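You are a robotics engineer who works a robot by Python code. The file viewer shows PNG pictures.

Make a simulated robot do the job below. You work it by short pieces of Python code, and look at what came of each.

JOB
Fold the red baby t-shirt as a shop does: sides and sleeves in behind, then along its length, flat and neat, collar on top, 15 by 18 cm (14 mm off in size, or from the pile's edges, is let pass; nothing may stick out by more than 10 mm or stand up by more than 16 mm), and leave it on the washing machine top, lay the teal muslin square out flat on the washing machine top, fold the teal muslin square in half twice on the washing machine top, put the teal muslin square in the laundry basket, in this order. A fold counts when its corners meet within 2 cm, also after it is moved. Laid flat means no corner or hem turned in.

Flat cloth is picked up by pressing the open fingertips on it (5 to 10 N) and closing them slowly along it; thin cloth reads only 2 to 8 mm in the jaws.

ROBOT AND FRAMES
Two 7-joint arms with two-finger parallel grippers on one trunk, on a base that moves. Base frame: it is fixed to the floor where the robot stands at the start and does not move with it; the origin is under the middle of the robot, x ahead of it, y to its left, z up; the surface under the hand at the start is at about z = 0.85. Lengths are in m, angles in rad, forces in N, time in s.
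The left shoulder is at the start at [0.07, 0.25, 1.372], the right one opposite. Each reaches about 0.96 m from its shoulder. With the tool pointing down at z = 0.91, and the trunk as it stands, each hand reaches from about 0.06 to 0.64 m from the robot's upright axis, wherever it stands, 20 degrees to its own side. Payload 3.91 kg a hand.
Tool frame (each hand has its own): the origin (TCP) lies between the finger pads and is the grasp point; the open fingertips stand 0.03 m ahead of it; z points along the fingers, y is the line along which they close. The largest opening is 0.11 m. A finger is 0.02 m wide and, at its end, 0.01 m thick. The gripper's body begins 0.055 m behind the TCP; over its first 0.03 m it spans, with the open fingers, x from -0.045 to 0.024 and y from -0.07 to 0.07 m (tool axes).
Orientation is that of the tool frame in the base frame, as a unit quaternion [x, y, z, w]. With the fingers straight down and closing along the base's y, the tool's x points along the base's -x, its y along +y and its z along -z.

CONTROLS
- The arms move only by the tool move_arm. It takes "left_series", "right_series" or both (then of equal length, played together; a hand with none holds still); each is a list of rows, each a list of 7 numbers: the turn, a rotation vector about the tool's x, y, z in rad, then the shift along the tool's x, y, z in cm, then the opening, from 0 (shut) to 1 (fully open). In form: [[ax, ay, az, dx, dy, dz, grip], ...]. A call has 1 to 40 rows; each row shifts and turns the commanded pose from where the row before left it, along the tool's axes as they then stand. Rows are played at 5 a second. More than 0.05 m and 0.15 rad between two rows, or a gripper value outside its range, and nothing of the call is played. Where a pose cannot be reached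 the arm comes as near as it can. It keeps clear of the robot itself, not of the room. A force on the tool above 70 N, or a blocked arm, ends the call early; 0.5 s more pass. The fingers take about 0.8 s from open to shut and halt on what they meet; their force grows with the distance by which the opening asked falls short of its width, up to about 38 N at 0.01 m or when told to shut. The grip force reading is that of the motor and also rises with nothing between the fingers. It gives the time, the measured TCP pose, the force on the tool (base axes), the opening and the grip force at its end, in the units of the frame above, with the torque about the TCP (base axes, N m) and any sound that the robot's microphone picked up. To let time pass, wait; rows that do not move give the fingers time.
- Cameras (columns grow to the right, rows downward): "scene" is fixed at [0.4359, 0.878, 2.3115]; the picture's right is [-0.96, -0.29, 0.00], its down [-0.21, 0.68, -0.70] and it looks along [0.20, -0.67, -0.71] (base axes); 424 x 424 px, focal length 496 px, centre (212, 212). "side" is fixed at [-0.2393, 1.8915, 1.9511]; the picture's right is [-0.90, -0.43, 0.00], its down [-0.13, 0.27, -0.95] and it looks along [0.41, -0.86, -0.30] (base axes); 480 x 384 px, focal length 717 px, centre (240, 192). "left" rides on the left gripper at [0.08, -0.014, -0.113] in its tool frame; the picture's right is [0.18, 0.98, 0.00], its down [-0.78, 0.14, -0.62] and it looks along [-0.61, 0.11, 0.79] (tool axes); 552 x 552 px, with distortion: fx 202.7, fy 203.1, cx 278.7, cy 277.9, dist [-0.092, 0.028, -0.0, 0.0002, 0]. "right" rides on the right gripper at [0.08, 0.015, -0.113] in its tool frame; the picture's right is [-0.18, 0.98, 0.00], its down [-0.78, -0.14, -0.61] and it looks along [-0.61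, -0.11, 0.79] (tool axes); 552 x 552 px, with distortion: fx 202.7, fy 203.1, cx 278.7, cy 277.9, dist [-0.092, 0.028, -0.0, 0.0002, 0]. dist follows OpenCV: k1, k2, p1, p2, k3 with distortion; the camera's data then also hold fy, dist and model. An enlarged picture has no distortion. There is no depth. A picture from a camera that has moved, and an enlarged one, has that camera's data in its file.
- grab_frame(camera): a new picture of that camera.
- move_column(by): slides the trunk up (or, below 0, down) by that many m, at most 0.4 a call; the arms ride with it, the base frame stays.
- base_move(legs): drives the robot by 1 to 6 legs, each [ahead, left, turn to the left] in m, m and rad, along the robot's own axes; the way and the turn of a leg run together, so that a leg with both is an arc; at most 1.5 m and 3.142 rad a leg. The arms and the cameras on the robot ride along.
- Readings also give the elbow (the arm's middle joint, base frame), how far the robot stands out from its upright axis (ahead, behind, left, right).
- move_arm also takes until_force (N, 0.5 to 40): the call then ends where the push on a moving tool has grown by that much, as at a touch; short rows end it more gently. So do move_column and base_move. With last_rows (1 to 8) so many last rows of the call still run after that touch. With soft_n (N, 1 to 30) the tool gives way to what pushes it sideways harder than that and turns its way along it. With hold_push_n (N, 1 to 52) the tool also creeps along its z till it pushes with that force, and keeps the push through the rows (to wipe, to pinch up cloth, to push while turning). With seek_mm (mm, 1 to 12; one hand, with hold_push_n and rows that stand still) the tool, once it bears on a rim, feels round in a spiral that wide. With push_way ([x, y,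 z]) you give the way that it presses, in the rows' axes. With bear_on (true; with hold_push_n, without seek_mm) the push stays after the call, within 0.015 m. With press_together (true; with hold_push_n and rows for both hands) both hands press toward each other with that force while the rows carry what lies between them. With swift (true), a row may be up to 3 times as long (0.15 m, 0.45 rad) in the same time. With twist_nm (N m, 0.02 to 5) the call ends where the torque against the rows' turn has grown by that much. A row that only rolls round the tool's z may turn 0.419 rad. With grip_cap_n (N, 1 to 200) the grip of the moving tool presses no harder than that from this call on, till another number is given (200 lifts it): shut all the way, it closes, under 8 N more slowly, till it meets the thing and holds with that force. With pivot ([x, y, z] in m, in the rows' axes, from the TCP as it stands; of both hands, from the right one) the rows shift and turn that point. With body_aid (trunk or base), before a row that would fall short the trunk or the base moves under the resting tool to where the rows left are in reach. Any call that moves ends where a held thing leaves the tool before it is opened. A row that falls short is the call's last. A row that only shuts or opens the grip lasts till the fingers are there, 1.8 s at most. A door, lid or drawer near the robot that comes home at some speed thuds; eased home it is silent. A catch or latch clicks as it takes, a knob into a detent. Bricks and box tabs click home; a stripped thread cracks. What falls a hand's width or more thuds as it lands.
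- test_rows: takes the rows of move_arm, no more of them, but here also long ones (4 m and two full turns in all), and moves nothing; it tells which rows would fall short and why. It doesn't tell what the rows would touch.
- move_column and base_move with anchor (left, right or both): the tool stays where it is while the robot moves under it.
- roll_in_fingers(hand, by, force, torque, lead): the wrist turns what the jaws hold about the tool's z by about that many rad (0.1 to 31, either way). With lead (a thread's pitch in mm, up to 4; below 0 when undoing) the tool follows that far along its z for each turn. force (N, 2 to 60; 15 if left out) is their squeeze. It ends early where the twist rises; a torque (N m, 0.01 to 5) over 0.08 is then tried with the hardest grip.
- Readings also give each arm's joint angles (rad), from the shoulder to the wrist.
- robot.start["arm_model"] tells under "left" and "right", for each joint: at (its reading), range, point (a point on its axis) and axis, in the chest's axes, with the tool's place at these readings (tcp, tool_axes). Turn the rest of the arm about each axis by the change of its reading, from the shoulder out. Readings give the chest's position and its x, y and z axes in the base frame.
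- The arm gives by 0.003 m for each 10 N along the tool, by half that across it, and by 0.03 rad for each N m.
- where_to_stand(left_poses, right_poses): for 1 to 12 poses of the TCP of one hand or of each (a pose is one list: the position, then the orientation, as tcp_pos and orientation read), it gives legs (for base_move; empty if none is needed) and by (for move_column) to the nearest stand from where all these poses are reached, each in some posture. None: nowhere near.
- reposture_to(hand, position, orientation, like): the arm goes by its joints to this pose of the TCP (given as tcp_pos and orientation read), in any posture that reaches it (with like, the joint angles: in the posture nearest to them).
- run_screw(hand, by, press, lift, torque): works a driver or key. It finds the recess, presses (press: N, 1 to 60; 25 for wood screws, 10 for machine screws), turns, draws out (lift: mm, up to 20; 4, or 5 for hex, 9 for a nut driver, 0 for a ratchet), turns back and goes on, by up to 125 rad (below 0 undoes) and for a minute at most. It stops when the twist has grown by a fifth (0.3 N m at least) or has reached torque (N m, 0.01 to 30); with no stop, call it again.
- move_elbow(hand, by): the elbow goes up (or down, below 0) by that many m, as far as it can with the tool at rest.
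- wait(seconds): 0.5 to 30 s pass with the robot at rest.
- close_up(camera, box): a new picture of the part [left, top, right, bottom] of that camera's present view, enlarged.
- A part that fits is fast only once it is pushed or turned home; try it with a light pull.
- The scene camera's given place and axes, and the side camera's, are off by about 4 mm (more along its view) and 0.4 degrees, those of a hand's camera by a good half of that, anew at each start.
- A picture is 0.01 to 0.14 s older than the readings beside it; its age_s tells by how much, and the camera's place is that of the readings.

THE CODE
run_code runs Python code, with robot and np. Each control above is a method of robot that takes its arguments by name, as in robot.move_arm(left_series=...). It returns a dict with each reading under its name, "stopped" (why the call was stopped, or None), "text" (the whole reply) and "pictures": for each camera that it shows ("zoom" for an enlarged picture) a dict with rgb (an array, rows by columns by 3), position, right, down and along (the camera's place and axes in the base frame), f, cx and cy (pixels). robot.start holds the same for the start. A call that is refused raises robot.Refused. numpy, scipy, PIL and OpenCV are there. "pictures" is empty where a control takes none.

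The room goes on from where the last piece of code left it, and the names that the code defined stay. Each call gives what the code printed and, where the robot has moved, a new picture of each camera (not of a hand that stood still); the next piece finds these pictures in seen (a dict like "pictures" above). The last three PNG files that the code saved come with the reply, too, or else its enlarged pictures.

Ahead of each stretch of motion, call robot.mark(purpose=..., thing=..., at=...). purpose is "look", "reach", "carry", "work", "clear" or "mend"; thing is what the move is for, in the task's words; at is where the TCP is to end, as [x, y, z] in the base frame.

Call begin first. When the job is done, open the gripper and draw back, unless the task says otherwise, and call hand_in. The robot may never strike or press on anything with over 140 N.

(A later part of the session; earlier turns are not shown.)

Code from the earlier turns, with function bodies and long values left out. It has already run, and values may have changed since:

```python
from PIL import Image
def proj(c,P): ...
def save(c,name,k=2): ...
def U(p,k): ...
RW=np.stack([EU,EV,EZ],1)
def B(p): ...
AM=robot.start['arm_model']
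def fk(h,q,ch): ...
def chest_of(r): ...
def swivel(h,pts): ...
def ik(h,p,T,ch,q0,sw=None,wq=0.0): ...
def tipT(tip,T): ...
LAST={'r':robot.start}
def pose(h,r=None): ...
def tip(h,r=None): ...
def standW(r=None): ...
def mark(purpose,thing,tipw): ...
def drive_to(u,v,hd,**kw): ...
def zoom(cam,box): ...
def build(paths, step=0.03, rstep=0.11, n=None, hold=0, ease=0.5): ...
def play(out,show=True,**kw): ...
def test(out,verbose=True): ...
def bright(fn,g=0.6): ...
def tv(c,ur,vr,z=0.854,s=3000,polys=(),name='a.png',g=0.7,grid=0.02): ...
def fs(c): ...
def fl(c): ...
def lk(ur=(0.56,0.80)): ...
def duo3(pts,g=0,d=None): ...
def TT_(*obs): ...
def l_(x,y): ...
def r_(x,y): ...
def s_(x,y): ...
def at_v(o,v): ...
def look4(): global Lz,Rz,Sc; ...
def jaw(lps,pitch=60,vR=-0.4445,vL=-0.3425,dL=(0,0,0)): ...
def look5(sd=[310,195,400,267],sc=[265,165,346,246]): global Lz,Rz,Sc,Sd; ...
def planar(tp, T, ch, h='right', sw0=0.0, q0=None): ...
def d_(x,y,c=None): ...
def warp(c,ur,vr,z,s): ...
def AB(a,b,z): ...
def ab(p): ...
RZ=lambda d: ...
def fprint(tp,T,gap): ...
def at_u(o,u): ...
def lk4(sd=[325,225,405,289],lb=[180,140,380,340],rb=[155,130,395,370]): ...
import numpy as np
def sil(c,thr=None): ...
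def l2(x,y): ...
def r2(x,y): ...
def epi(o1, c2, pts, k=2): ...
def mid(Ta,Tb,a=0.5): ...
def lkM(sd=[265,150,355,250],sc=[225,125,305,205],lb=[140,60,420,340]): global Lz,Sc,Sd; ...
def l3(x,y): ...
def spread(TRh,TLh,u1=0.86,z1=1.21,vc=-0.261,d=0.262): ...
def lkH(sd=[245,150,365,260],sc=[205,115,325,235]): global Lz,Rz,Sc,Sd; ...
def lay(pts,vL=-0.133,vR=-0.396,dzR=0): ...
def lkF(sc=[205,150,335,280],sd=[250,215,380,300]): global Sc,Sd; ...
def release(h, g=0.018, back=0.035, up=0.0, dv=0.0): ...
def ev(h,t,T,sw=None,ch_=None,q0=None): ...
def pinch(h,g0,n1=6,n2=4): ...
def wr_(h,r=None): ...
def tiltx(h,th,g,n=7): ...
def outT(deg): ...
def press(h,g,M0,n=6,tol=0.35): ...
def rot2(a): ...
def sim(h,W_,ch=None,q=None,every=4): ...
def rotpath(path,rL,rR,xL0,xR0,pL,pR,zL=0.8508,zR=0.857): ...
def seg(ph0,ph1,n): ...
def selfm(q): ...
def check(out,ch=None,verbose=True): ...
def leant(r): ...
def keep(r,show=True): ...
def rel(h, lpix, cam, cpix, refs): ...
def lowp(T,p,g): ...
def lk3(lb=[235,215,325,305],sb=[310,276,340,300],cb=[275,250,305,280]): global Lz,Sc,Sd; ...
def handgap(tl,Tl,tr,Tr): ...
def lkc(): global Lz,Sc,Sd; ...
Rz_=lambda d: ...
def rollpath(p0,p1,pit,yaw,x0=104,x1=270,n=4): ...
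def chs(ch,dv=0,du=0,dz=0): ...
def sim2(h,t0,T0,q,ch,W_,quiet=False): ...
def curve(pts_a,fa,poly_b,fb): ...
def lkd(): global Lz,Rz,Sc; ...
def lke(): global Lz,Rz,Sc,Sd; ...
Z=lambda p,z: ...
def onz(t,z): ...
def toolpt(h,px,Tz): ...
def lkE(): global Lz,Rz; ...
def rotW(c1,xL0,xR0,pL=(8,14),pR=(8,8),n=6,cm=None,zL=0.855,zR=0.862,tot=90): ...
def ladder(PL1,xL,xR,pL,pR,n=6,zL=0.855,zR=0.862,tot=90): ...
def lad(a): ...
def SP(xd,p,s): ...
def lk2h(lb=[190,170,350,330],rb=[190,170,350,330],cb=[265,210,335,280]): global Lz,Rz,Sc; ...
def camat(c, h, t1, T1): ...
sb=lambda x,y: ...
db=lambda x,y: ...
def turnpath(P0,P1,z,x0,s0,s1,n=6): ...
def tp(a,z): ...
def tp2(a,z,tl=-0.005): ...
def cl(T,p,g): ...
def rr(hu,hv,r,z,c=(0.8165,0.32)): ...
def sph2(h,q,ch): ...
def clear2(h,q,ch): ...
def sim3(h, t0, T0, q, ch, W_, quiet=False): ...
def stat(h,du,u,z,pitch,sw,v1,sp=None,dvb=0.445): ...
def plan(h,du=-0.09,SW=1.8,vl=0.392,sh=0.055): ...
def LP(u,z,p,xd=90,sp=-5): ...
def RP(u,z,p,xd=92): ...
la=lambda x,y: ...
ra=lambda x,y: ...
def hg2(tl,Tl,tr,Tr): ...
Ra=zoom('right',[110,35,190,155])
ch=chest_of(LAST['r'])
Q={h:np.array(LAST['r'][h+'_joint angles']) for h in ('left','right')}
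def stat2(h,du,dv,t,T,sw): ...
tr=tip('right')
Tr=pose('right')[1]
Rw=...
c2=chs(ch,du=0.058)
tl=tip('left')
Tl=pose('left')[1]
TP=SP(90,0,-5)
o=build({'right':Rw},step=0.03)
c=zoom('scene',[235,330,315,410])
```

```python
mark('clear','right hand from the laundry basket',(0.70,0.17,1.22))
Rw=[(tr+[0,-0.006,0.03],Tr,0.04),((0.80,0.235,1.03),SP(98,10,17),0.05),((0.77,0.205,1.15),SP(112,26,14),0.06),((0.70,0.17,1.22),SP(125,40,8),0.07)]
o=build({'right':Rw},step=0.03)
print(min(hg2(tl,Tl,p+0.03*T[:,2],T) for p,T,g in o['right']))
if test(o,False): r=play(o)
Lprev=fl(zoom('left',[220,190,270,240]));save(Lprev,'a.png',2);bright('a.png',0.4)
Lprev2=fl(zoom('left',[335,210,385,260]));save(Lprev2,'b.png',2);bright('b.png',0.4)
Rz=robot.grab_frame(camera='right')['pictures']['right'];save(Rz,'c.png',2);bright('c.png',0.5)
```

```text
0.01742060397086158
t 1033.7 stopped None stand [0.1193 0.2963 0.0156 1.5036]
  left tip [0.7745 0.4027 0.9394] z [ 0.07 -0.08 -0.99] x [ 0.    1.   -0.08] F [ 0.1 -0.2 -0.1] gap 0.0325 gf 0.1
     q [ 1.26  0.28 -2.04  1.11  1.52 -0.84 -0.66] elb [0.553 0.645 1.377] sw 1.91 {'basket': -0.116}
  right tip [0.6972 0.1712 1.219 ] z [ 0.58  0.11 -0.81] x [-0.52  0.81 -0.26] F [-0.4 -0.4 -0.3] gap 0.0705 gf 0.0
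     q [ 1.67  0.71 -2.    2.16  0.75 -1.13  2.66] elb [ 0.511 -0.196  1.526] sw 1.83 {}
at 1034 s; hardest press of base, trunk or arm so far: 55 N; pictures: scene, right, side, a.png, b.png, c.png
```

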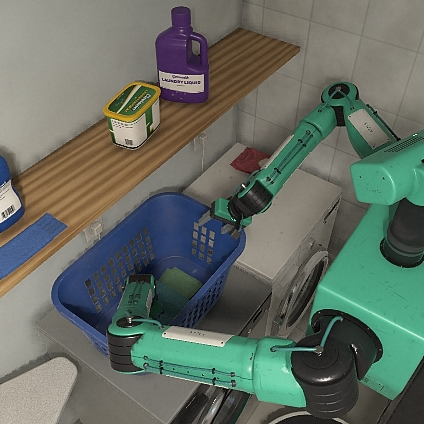

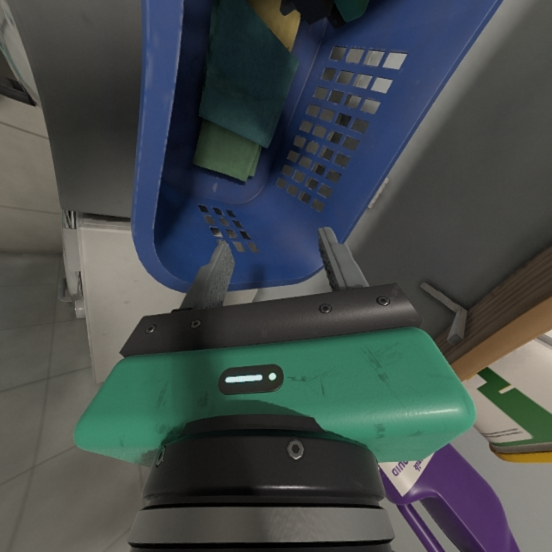

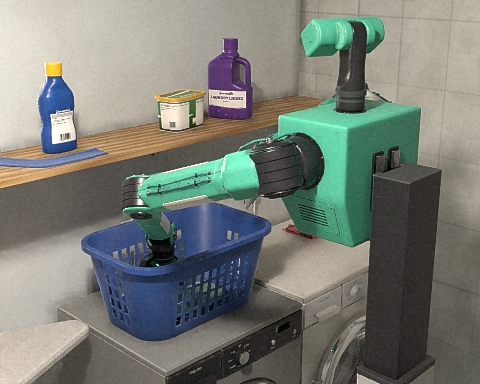

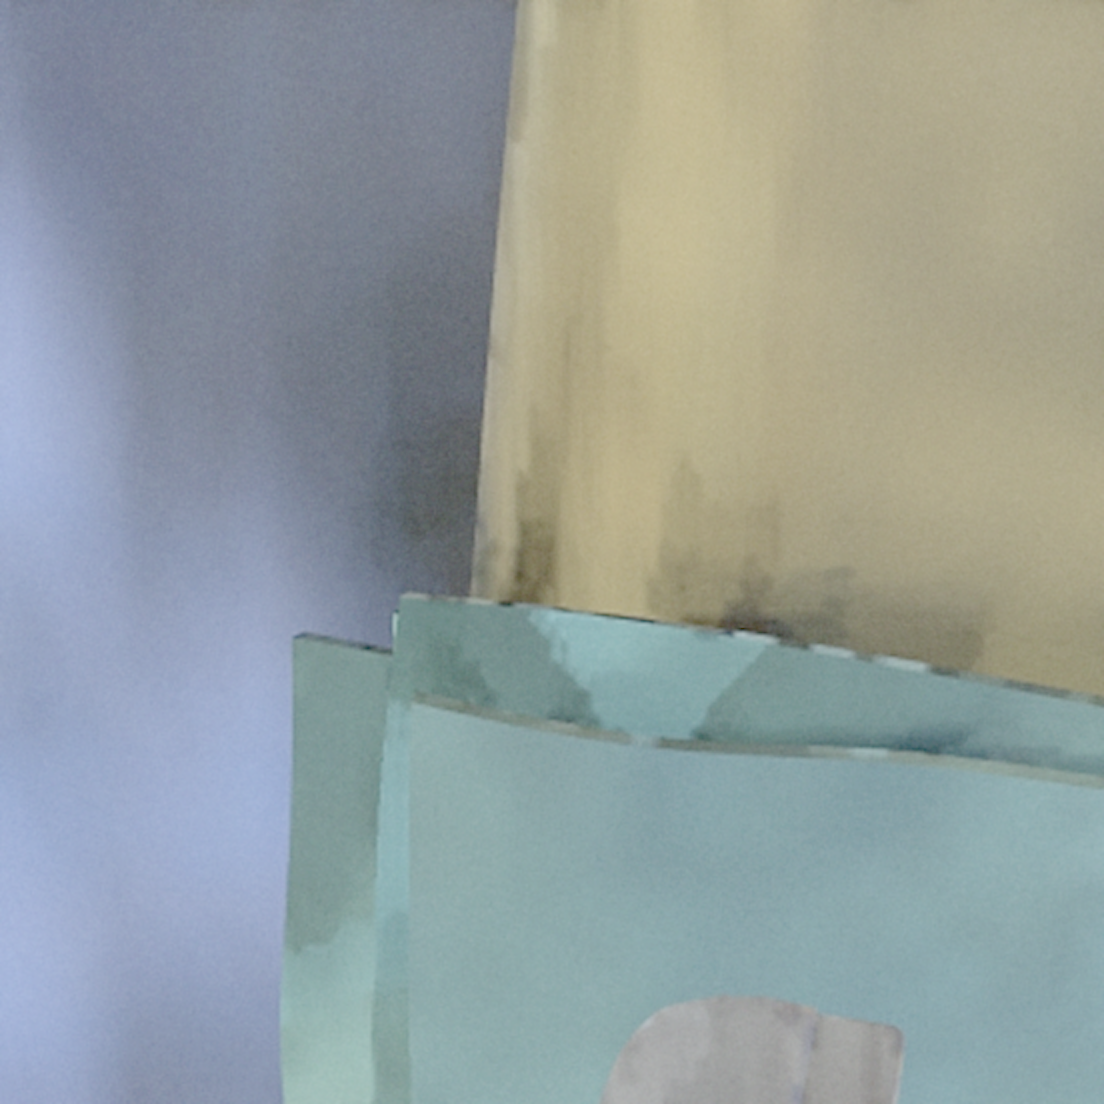

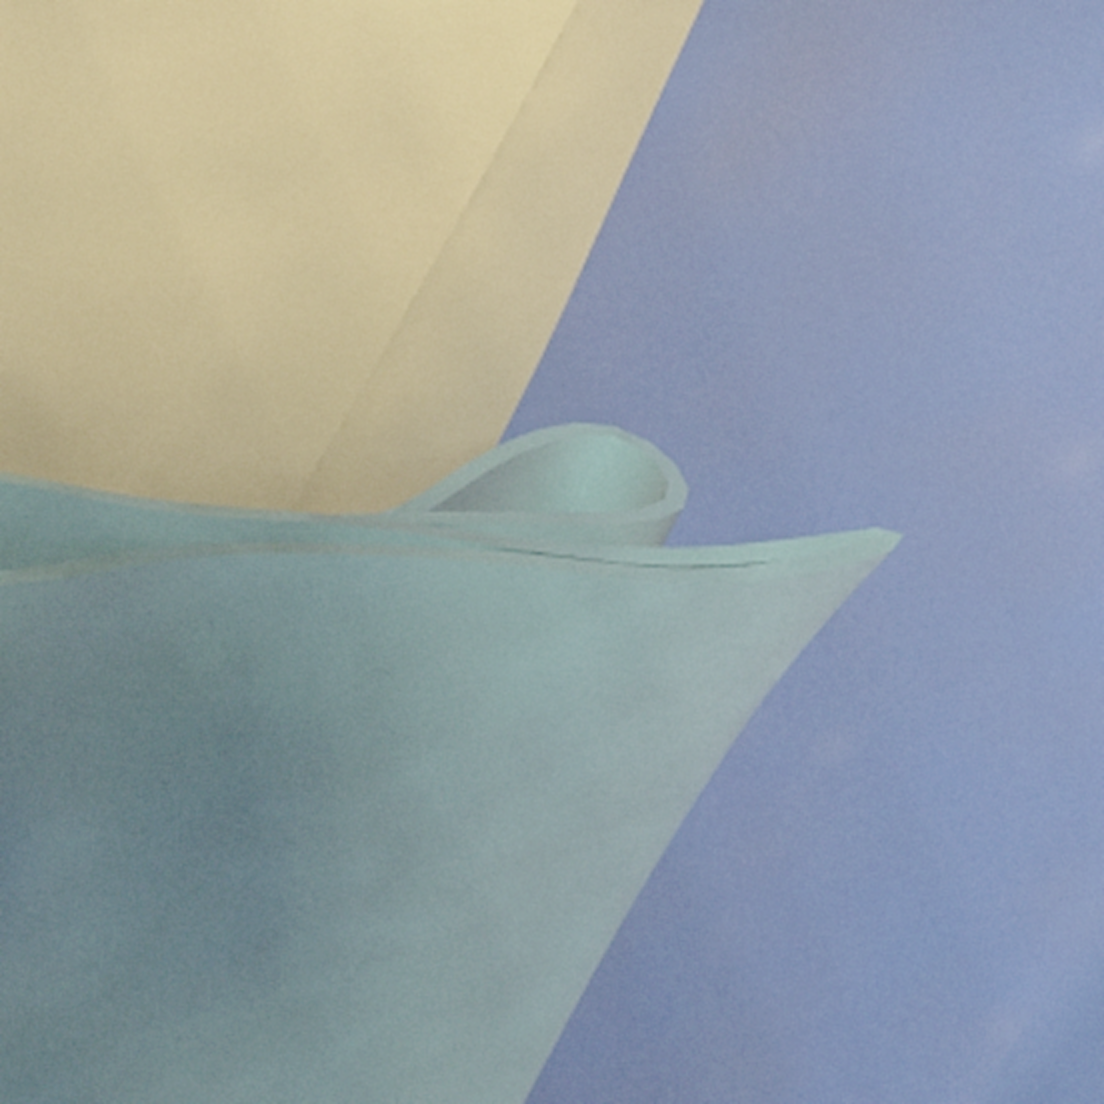

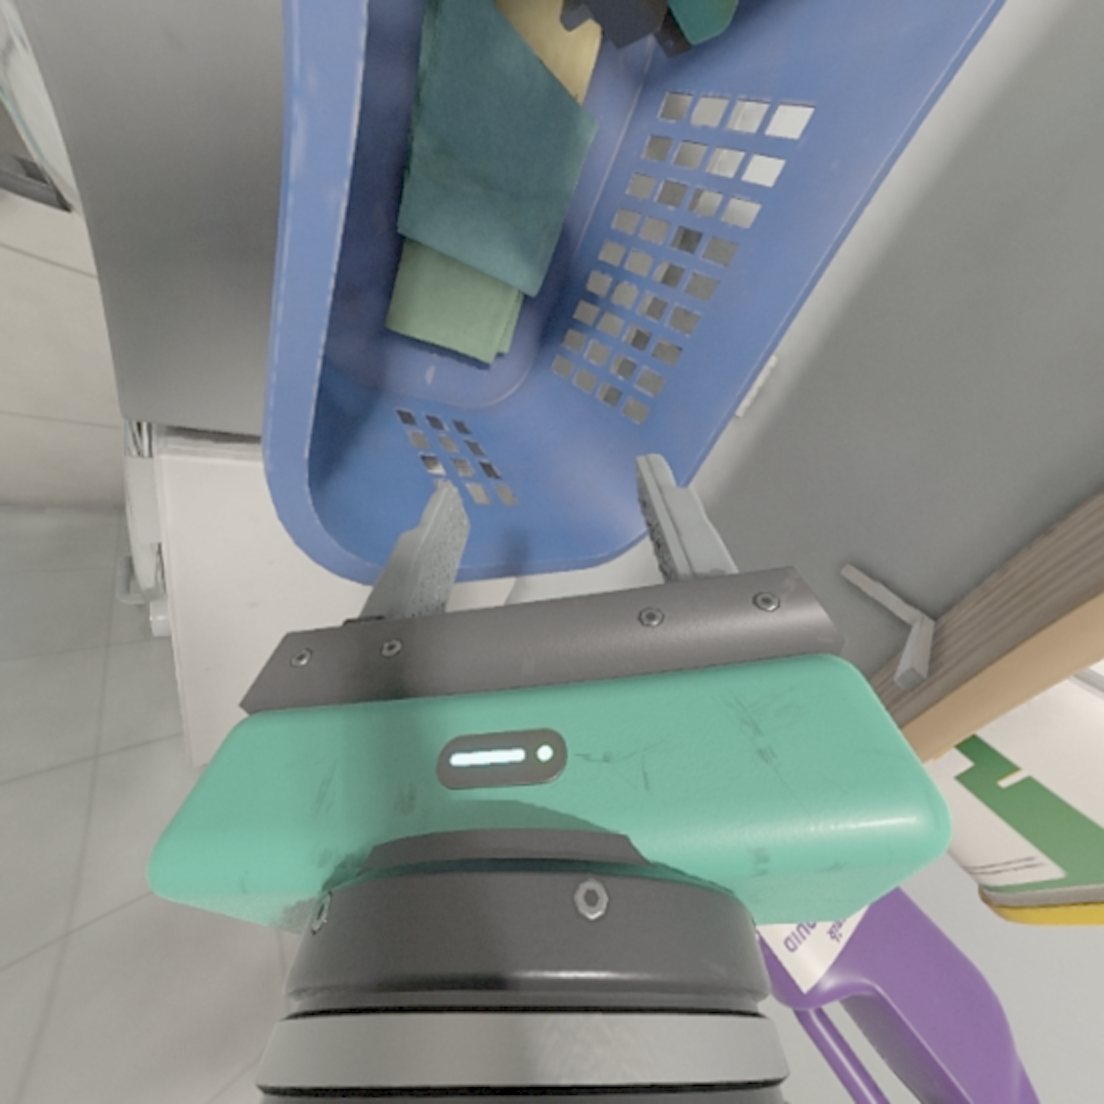

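```python
mark('mend','teal muslin square, corner stack hanging over the pile',(0.825,0.316,0.855))
s=standW();r=keep(drive_to(s[0]+0.056,s[1]-0.055,s[2]))
print(chest_of(r)[0])
cL=fl(robot.grab_frame(camera='left')['pictures']['left'])
def at(c,P,w=25):
    x,y=np.array(proj(c,B(P))).ravel()[:2];return [int(x-w),int(y-w),int(x+w),int(y+w)]
La=fl(zoom('left',at(cL,(0.742,0.397,0.877))));save(La,'a.png',2);bright('a.png',0.4)
Lb=fl(zoom('left',at(cL,(0.90,0.408,0.88))));save(Lb,'b.png',2);bright('b.png',0.4)
tv(cL,(0.68,0.97),(0.20,0.52),z=0.872,s=3300,name='c.png',g=0.45);
```

```text
t 1035.4 stopped None stand [0.1783 0.2388 0.0146 1.5036]
  left tip [0.8317 0.3475 0.939 ] z [ 0.07 -0.08 -0.99] x [ 0.    1.   -0.08] F [-0.4 -0.4 -0.1] gap 0.0325 gf 0.0
     q [ 1.26  0.28 -2.04  1.12  1.52 -0.84 -0.66] elb [0.61  0.592 1.378] sw 1.91 {'basket': -0.117}
  right tip [0.7549 0.116  1.2187] z [ 0.58  0.11 -0.81] x [-0.52  0.81 -0.26] F [ 0.  -0.6 -0.4] gap 0.0705 gf 0.0
     q [ 1.67  0.71 -2.    2.16  0.75 -1.13  2.66] elb [ 0.569 -0.251  1.527] sw 1.83 {}
[0.1848 0.2392 1.5036]
at 1035 s; hardest press of base, trunk or arm so far: 55 N; pictures: scene, right, left, side, a.png, b.png, c.png
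```

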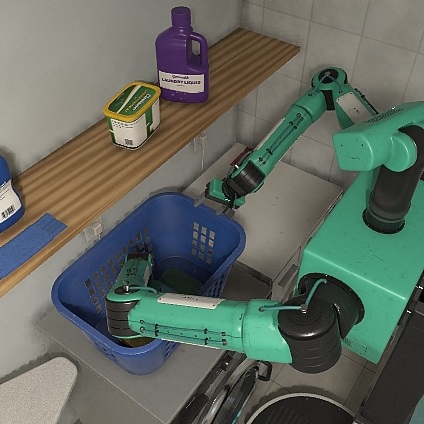

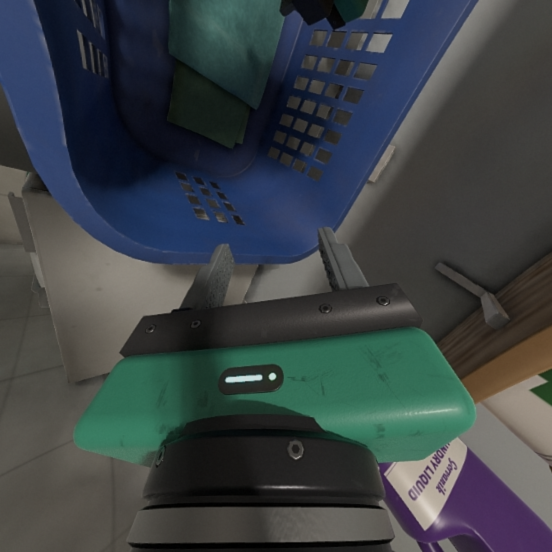

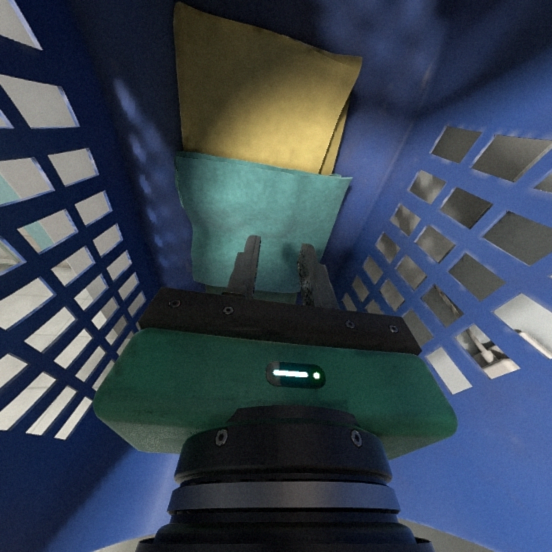

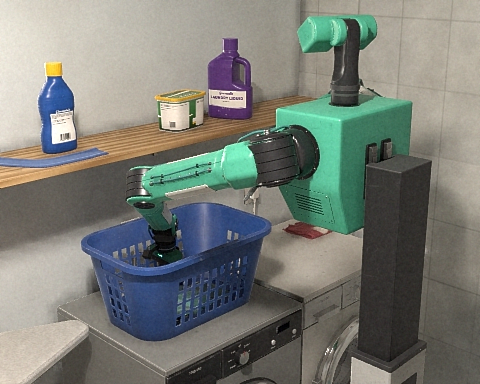

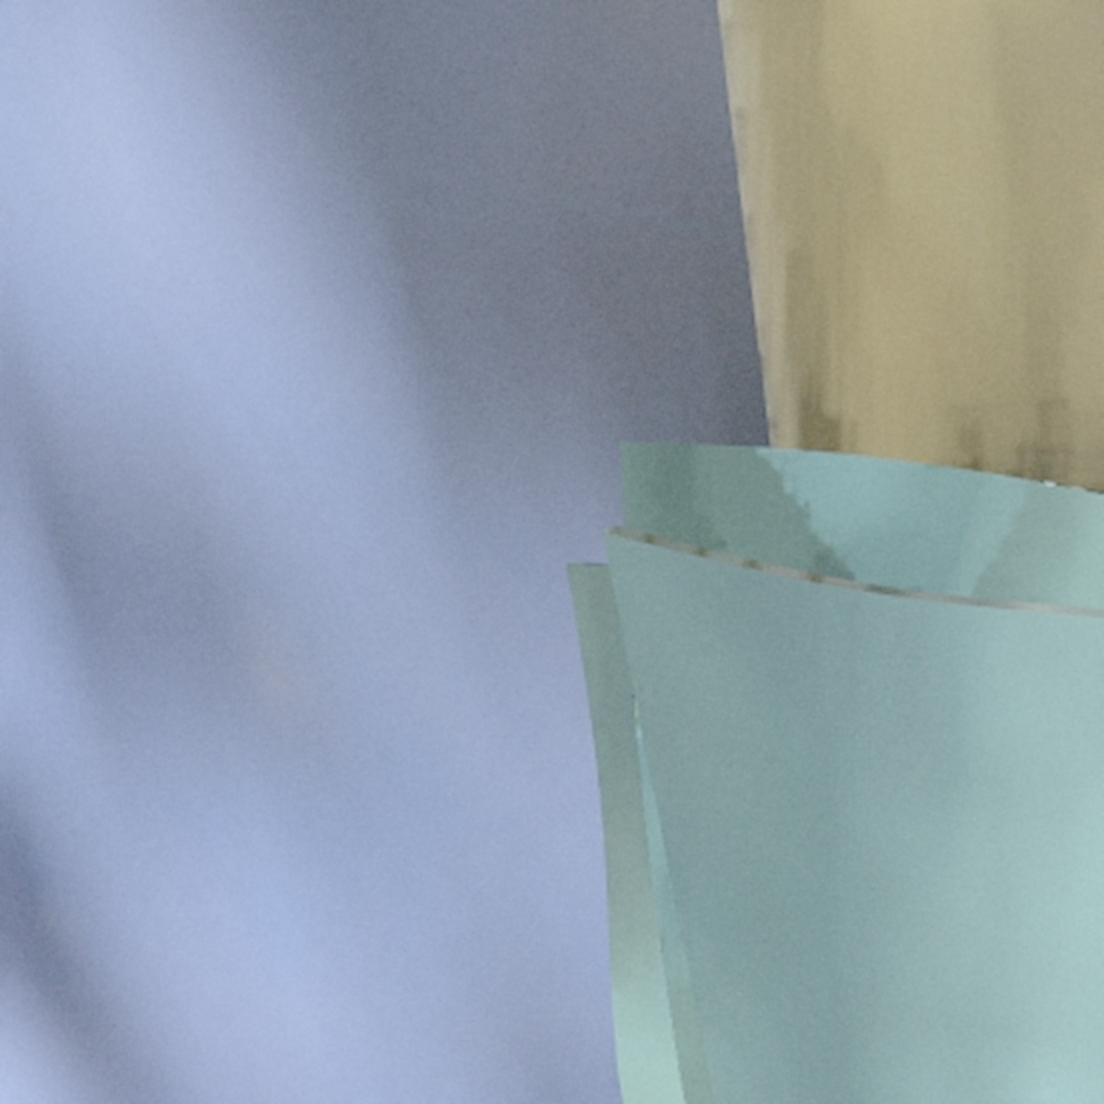

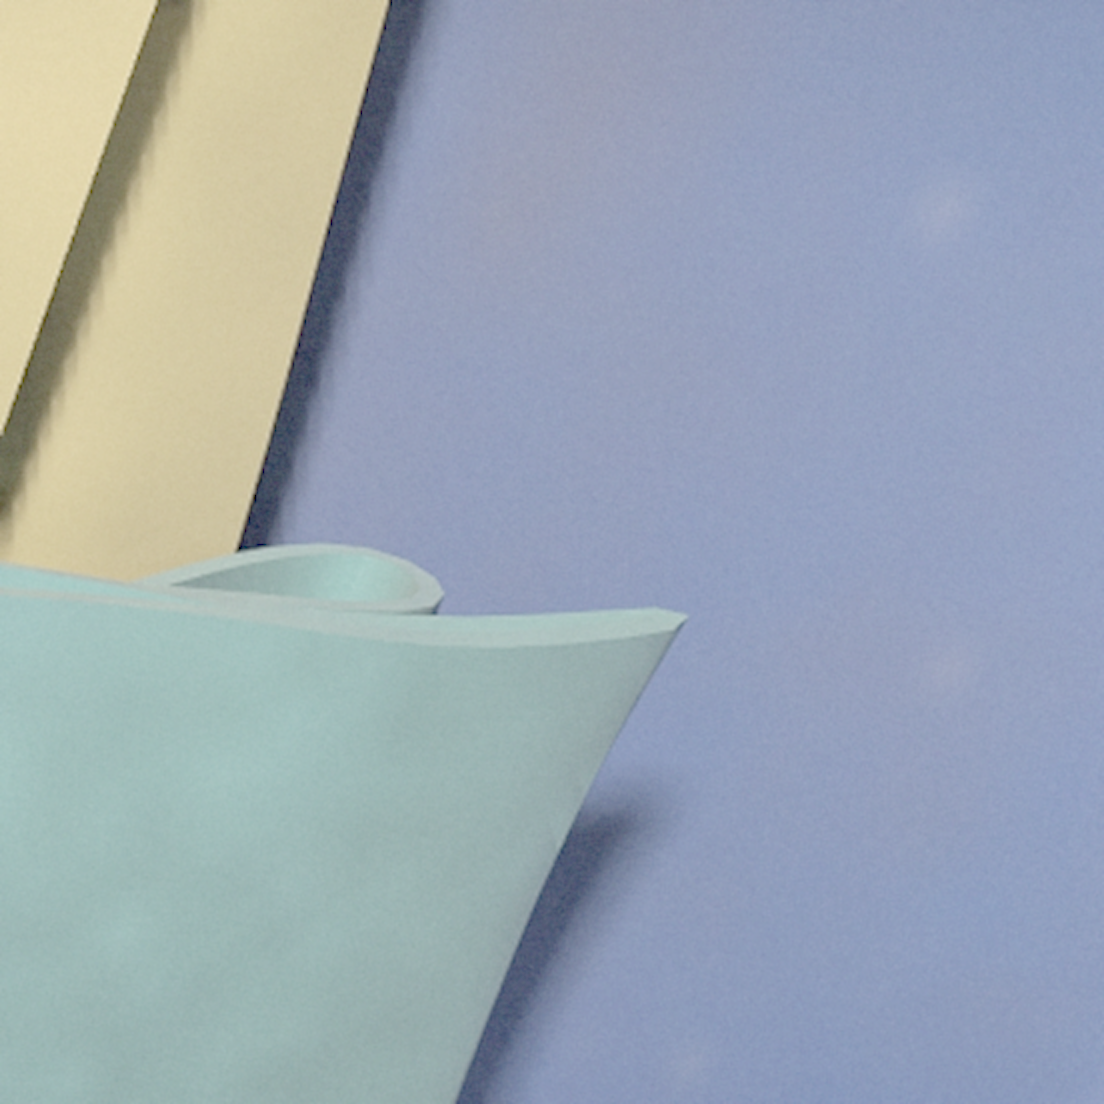

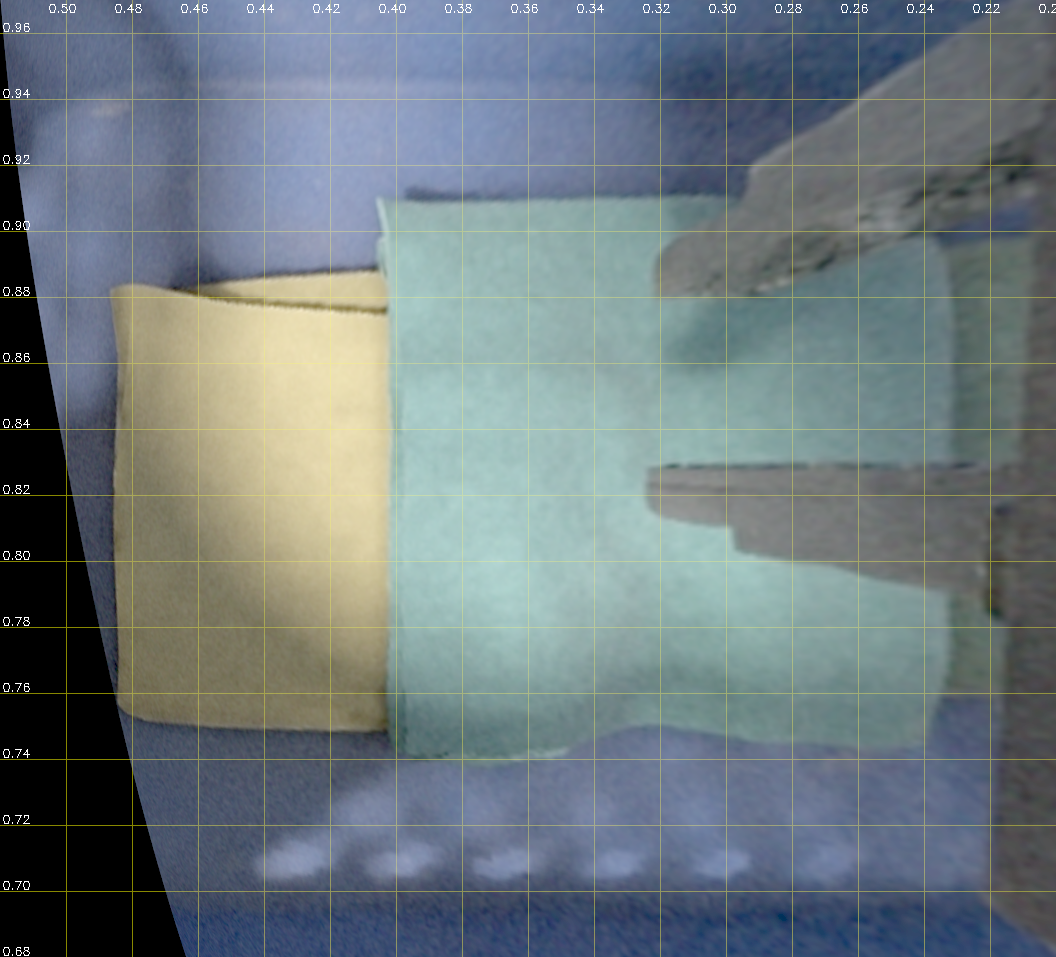

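```python
px=lambda c,x,y:(c,*U((x,y),2))
R_={}
for nm,a,b in [('L1',(294,636),(567,563)),('L3',(400,595),(620,442)),('L4',(412,698),(607,529))]:
    R_[nm],e=TT_(px(Lprev,*a),px(La,*b));print(nm,R_[nm],e)
for nm,a,b in [('Fb',(686,490),(443,598)),('Ft',(903,537),(686,617))]:
    R_[nm],e=TT_(px(Lprev2,*a),px(Lb,*b));print(nm,R_[nm],e)
for a,b in [('L1','L4'),('L1','L3'),('L3','L4'),('Fb','Ft')]: print(a,b,((R_[b]-R_[a])*1000).round(1),np.linalg.norm(R_[b]-R_[a]).round(4))
```

```text
L1 [0.7383 0.3947 0.8679] [0.1 0.1]
L3 [0.7442 0.4018 0.8758] [0. 0.]
L4 [0.7455 0.4001 0.8827] [0. 0.]
Fb [0.9002 0.403  0.8681] [0.4 0.4]
Ft [0.9089 0.406  0.8761] [0.4 0.4]
L1 L4 [ 7.2  5.4 14.8] 0.0173
L1 L3 [5.9 7.1 7.9] 0.0122
L3 L4 [ 1.3 -1.7  6.9] 0.0072
Fb Ft [8.7 3.  8. ] 0.0122
at 1035 s; hardest press of base, trunk or arm so far: 55 N; pictures: none, as the robot has not moved
```

```python
TP=SP(90,0,-4)
ch=chest_of(LAST['r']);sim3('left',tip('left'),pose('left')[1],np.array(LAST['r']['left_joint angles']),ch,[((0.822,0.314,0.895),TP,None,None),((0.822,0.314,0.850),TP,None,None),((0.839,0.314,0.850),TP,None,None)])
o=build({'left':[((0.824,0.320,0.905),mid(pose('left')[1],TP,0.8),0.085),((0.822,0.314,0.882),TP,0.09)]},step=0.016)
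if test(o,False): r=play(o)
M0=np.array(r['left_moment']);F0=np.array(r['left_wrist_force'])
o=build({'left':[((0.822,0.314,0.842),TP,0.09)]},step=0.004,ease=0)
if test(o,False): r=play(o,until_force=4)
M=RW.T@(np.array(r['left_moment'])-M0);F=RW.T@(np.array(r['left_wrist_force'])-F0);print(M.round(3),F.round(1))
cL=fl(robot.grab_frame(camera='left')['pictures']['left'])
Lz=fl(zoom('left',[110,40,450,330]));save(Lz,'a.png',2);bright('a.png',0.45)
d=zoom('side',[172,282,222,322]);save(d,'c.png',2);bright('c.png',0.45)
```

```text
l [0.822 0.314 0.895] e0.0000 [ 1.16  0.14 -2.01  0.88  1.59 -0.88 -0.77] mg 0.54@2 sw 1.86 self 0.42 elb [0.61 0.54 1.34] {'b_hand': 0.065}
l [0.822 0.314 0.85 ] e0.0000 [ 1.06  0.07 -1.99  0.69  1.62 -0.85 -0.89] mg 0.47@1 sw 1.83 self 0.35 elb [0.59 0.51 1.3 ] {'b_fore': 0.049, 'b_hand': 0.058}
l [0.839 0.314 0.85 ] e0.0000 [ 1.04  0.01 -1.95  0.55  1.66 -0.88 -1.  ] mg 0.42@1 sw 1.80 self 0.29 elb [0.59 0.48 1.29] {'b_fore': 0.049, 'b_hand': 0.042}
t 1037.2 stopped None stand [0.1779 0.2392 0.0146 1.5034]
  left tip [0.8213 0.3147 0.8828] z [ 0.   -0.07 -1.  ] x [-0.    1.   -0.07] F [ 0.3 -0.1 -0.4] gap 0.0887 gf 0.2
     q [ 1.13  0.14 -1.99  0.86  1.57 -0.87 -0.79] elb [0.598 0.535 1.326] sw 1.83 {'basket': -0.126}
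  right tip [0.754  0.1179 1.2192] z [ 0.58  0.11 -0.81] x [-0.52  0.81 -0.27] F [-0.1 -1.1  0. ] gap 0.0705 gf 0.1
     q [ 1.67  0.71 -2.    2.16  0.75 -1.13  2.66] elb [ 0.568 -0.25   1.527] sw 1.83 {}
t 1039.5 stopped stopped in row 9 (left hand): the force on the tool changed by as much as was asked; the commanded pose now lies on the row's line, as far along as the tool got stand [0.1779 0.2392 0.0146 1.5034]
  left tip [0.8223 0.3141 0.8564] z [-0.01 -0.07 -1.  ] x [-0.    1.   -0.07] F [-0.3  0.8  2.4] gap 0.0887 gf 0.3
     q [ 1.07  0.08 -1.96  0.72  1.59 -0.88 -0.87] elb [0.589 0.514 1.304] sw 1.80 {'basket': -0.135, 'top': 0.079}
  right tip [0.7544 0.1181 1.2188] z [ 0.58  0.11 -0.81] x [-0.52  0.81 -0.26] F [ 0.  -0.9 -0.6] gap 0.0705 gf 0.0
     q [ 1.67  0.71 -2.    2.16  0.75 -1.13  2.66] elb [ 0.568 -0.249  1.526] sw 1.83 {}
[-0.007  0.019  0.   ] [-0.6  0.8  2.8]
at 1040 s; hardest press of base, trunk or arm so far: 55 N; pictures: scene, left, side, a.png, c.png
```

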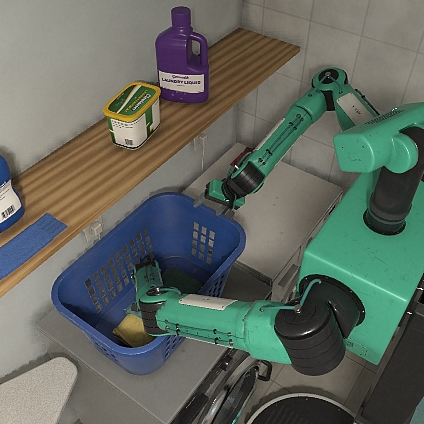

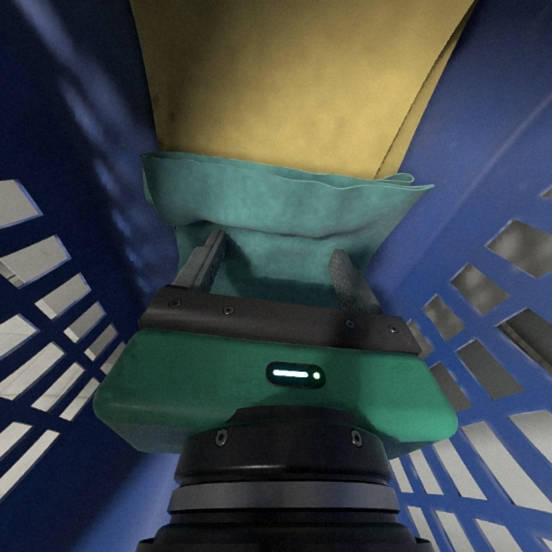

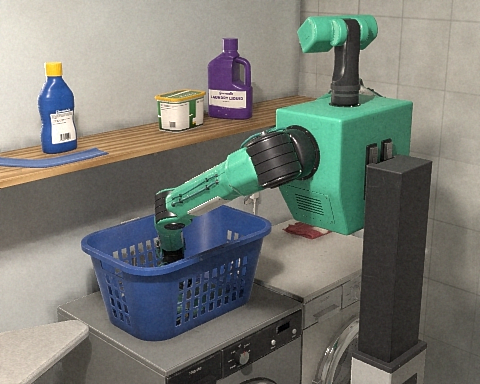

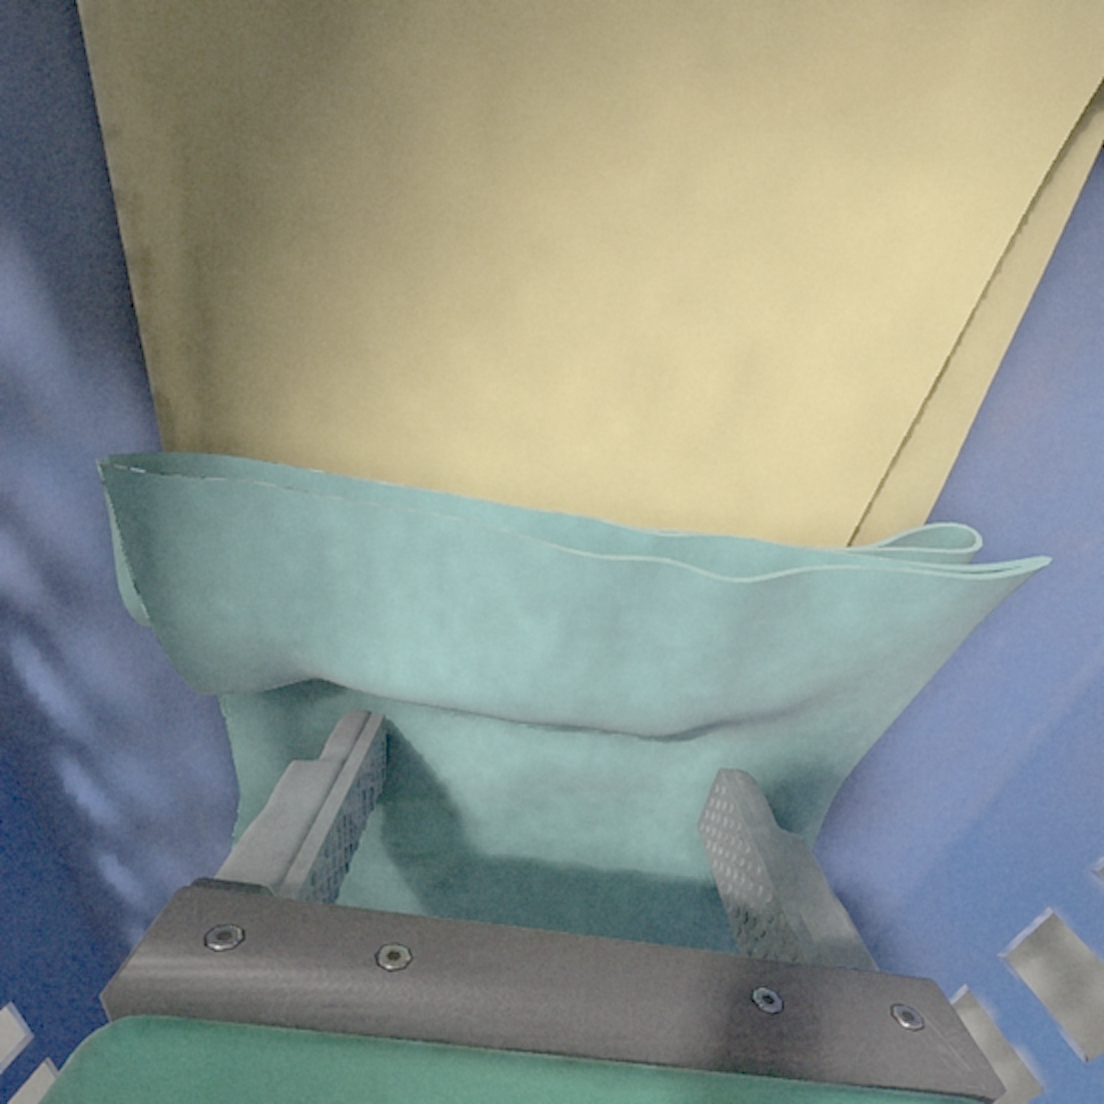

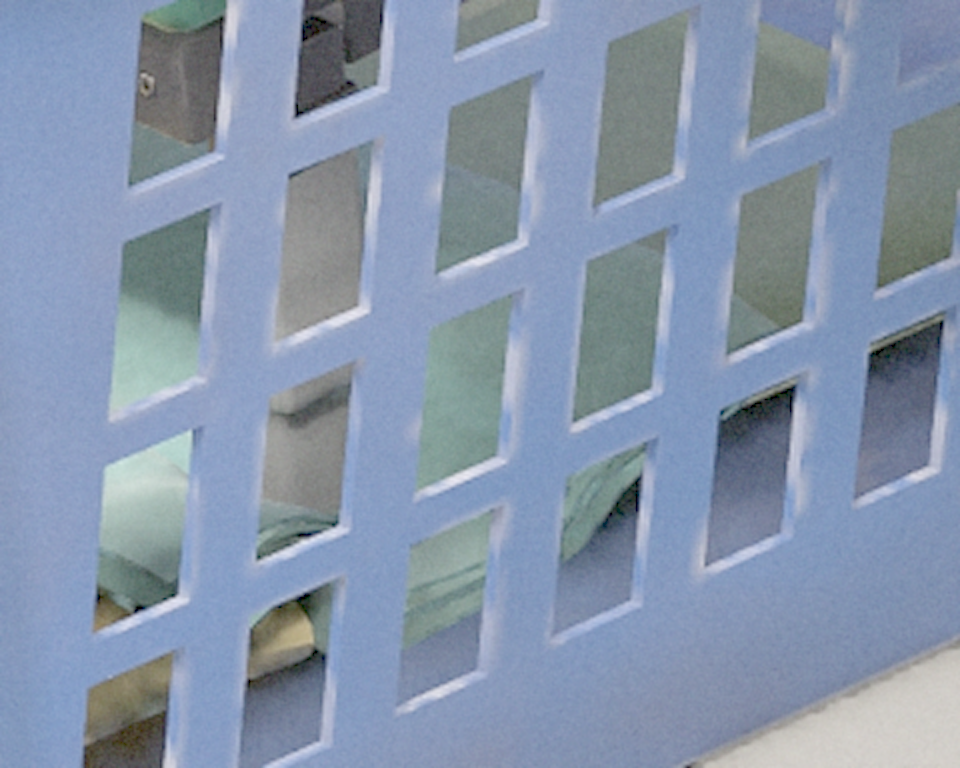

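```python
t0=tip('left');T0=pose('left')[1]
seq=[(t0+np.array((0.015,0.001,0))*a,T0,0.09) for a in (0,0.1,0.3,0.55,0.78,0.93,1.0)]
o={'left':[(tipT(t,T),T,g) for t,T,g in seq]}
if test(o,False): r=play(o,hold_push_n=4,bear_on=True)
Lz=fl(zoom('left',[110,40,450,330]));save(Lz,'a.png',2);bright('a.png',0.45)
d=zoom('side',[162,282,212,322]);save(d,'c.png',2);bright('c.png',0.45)
```

```text
t 1041.1 stopped None stand [0.1778 0.2391 0.0146 1.5036]
  left tip [0.8368 0.3143 0.8561] z [-0.01 -0.07 -1.  ] x [-0.    1.   -0.07] F [-1.4  0.   4. ] gap 0.0887 gf 0.1
     q [ 1.05  0.04 -1.92  0.61  1.61 -0.9  -0.96] elb [0.586 0.496 1.298] sw 1.77 {'basket': -0.135, 'top': 0.078}
  right tip [0.7537 0.1176 1.2192] z [ 0.58  0.11 -0.81] x [-0.52  0.81 -0.27] F [-0.  -0.5 -0.2] gap 0.0705 gf 0.1
     q [ 1.67  0.71 -2.    2.16  0.75 -1.13  2.66] elb [ 0.568 -0.249  1.526] sw 1.83 {}
at 1041 s; hardest press of base, trunk or arm so far: 55 N; pictures: scene, left, side, a.png, c.png
```

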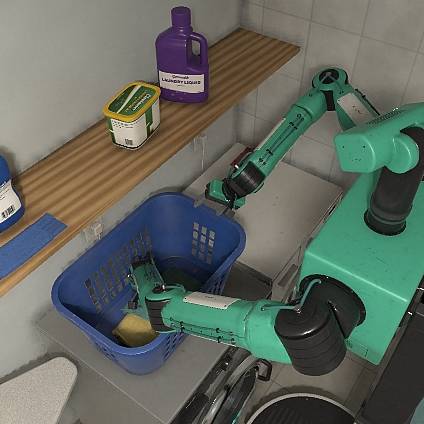

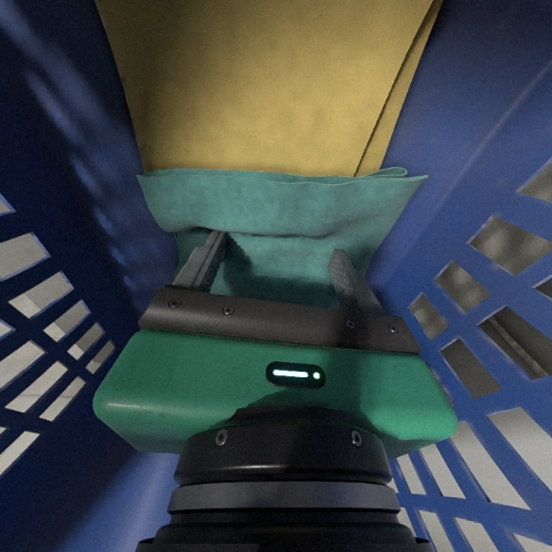

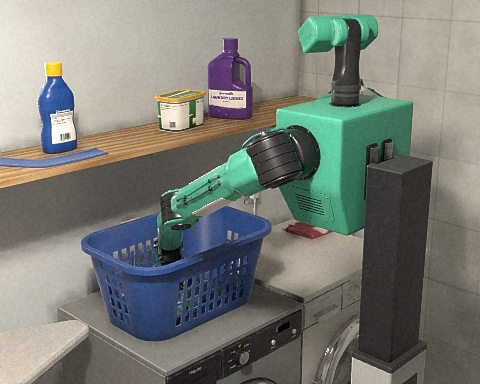

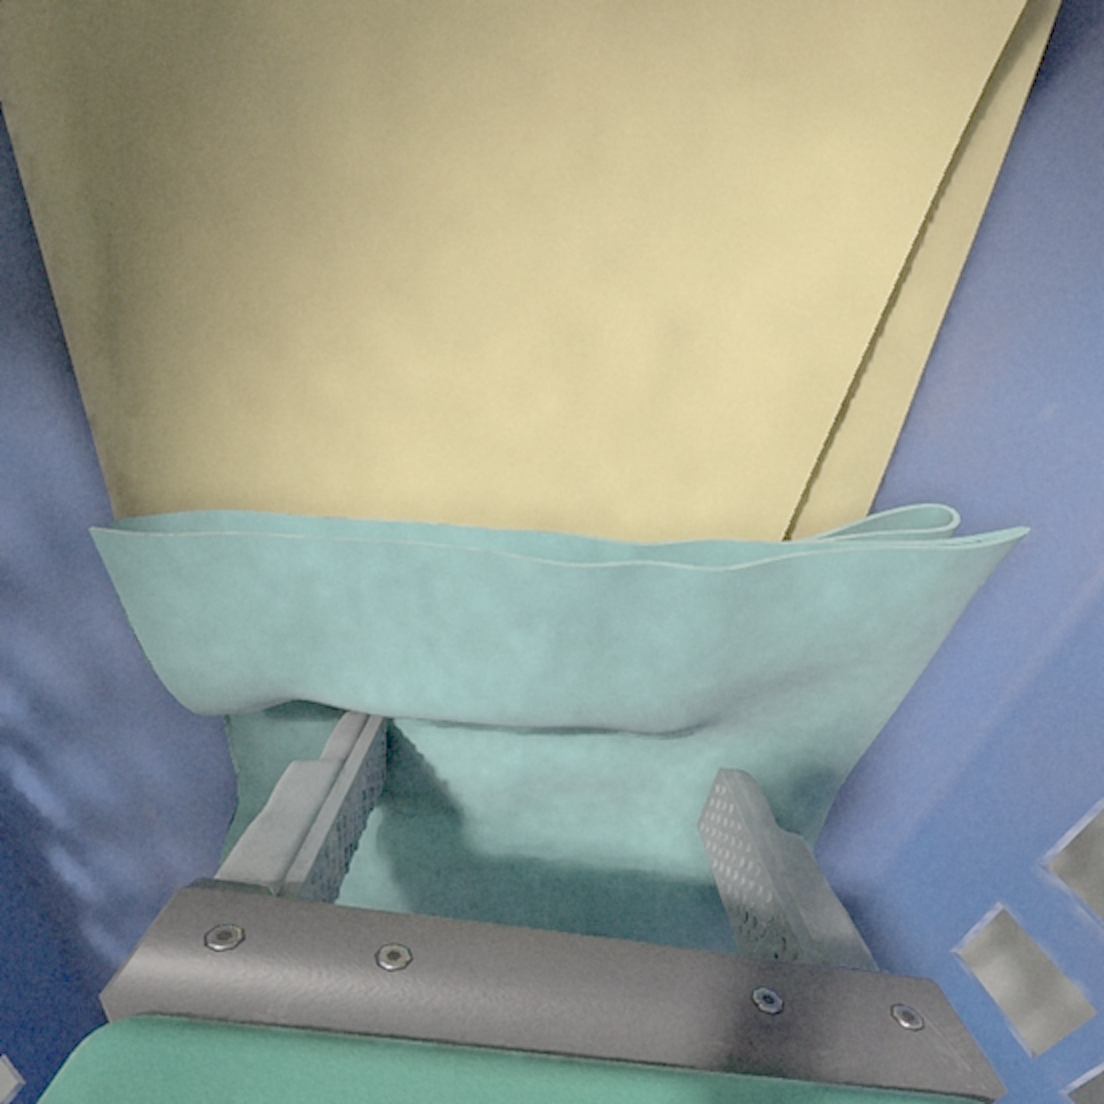

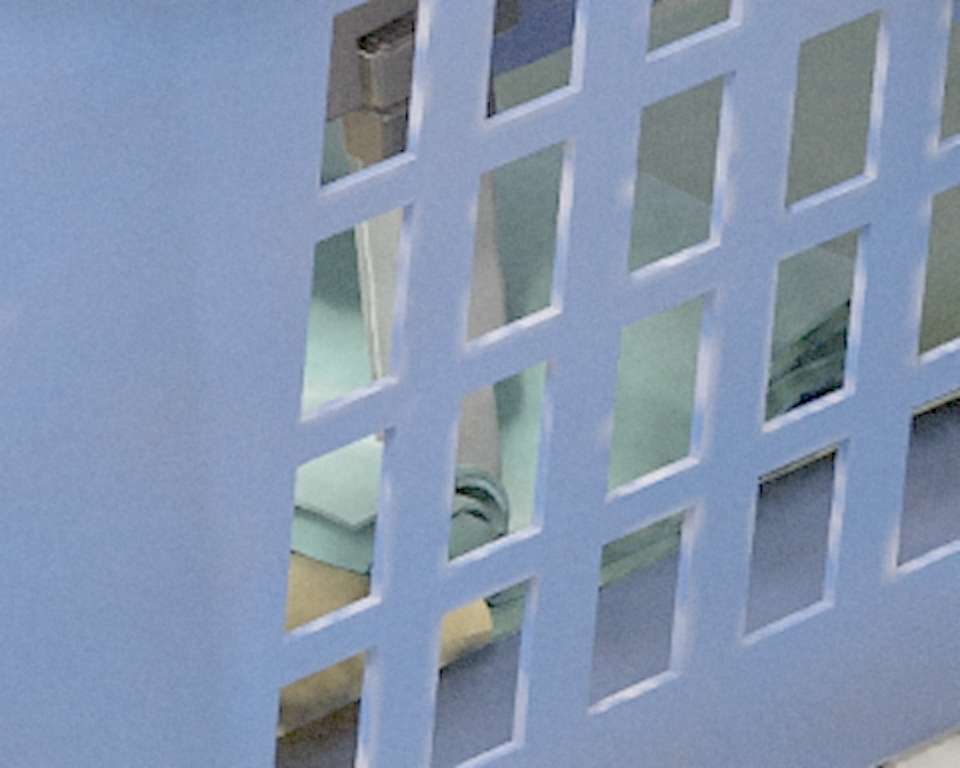

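```python
for nm,p,z in [('L4',(90,527),0.887),('Y edge',(100,460),0.865),('Ft',(1030,528),0.877),('Fb',(958,517),0.868),('Y far',(880,485),0.862),('bulge',(200,712),0.878),('hem floor',(228,730),0.860)]: print(nm,onz(l2(*p),z).round(4))
cL=fl(robot.grab_frame(camera='left')['pictures']['left'])
La=fl(zoom('left',at(cL,(0.750,0.378,0.88),35)));save(La,'a.png',2);bright('a.png',0.4)
d=zoom('side',[174,300,200,321]);save(d,'b.png',2);bright('b.png',0.45);Sd=fs(d)
tv(cL,(0.68,0.97),(0.20,0.52),z=0.875,s=3300,name='c.png',g=0.45);
```

```text
L4 [0.7588 0.3746 0.887 ]
Y edge [0.75   0.3791 0.865 ]
Ft [0.9188 0.4019 0.877 ]
Fb [0.9106 0.4001 0.868 ]
Y far [0.8963 0.4017 0.862 ]
bulge [0.7655 0.3361 0.878 ]
hem floor [0.7619 0.3202 0.86  ]
at 1041 s; hardest press of base, trunk or arm so far: 55 N; pictures: a.png, b.png, c.png
```

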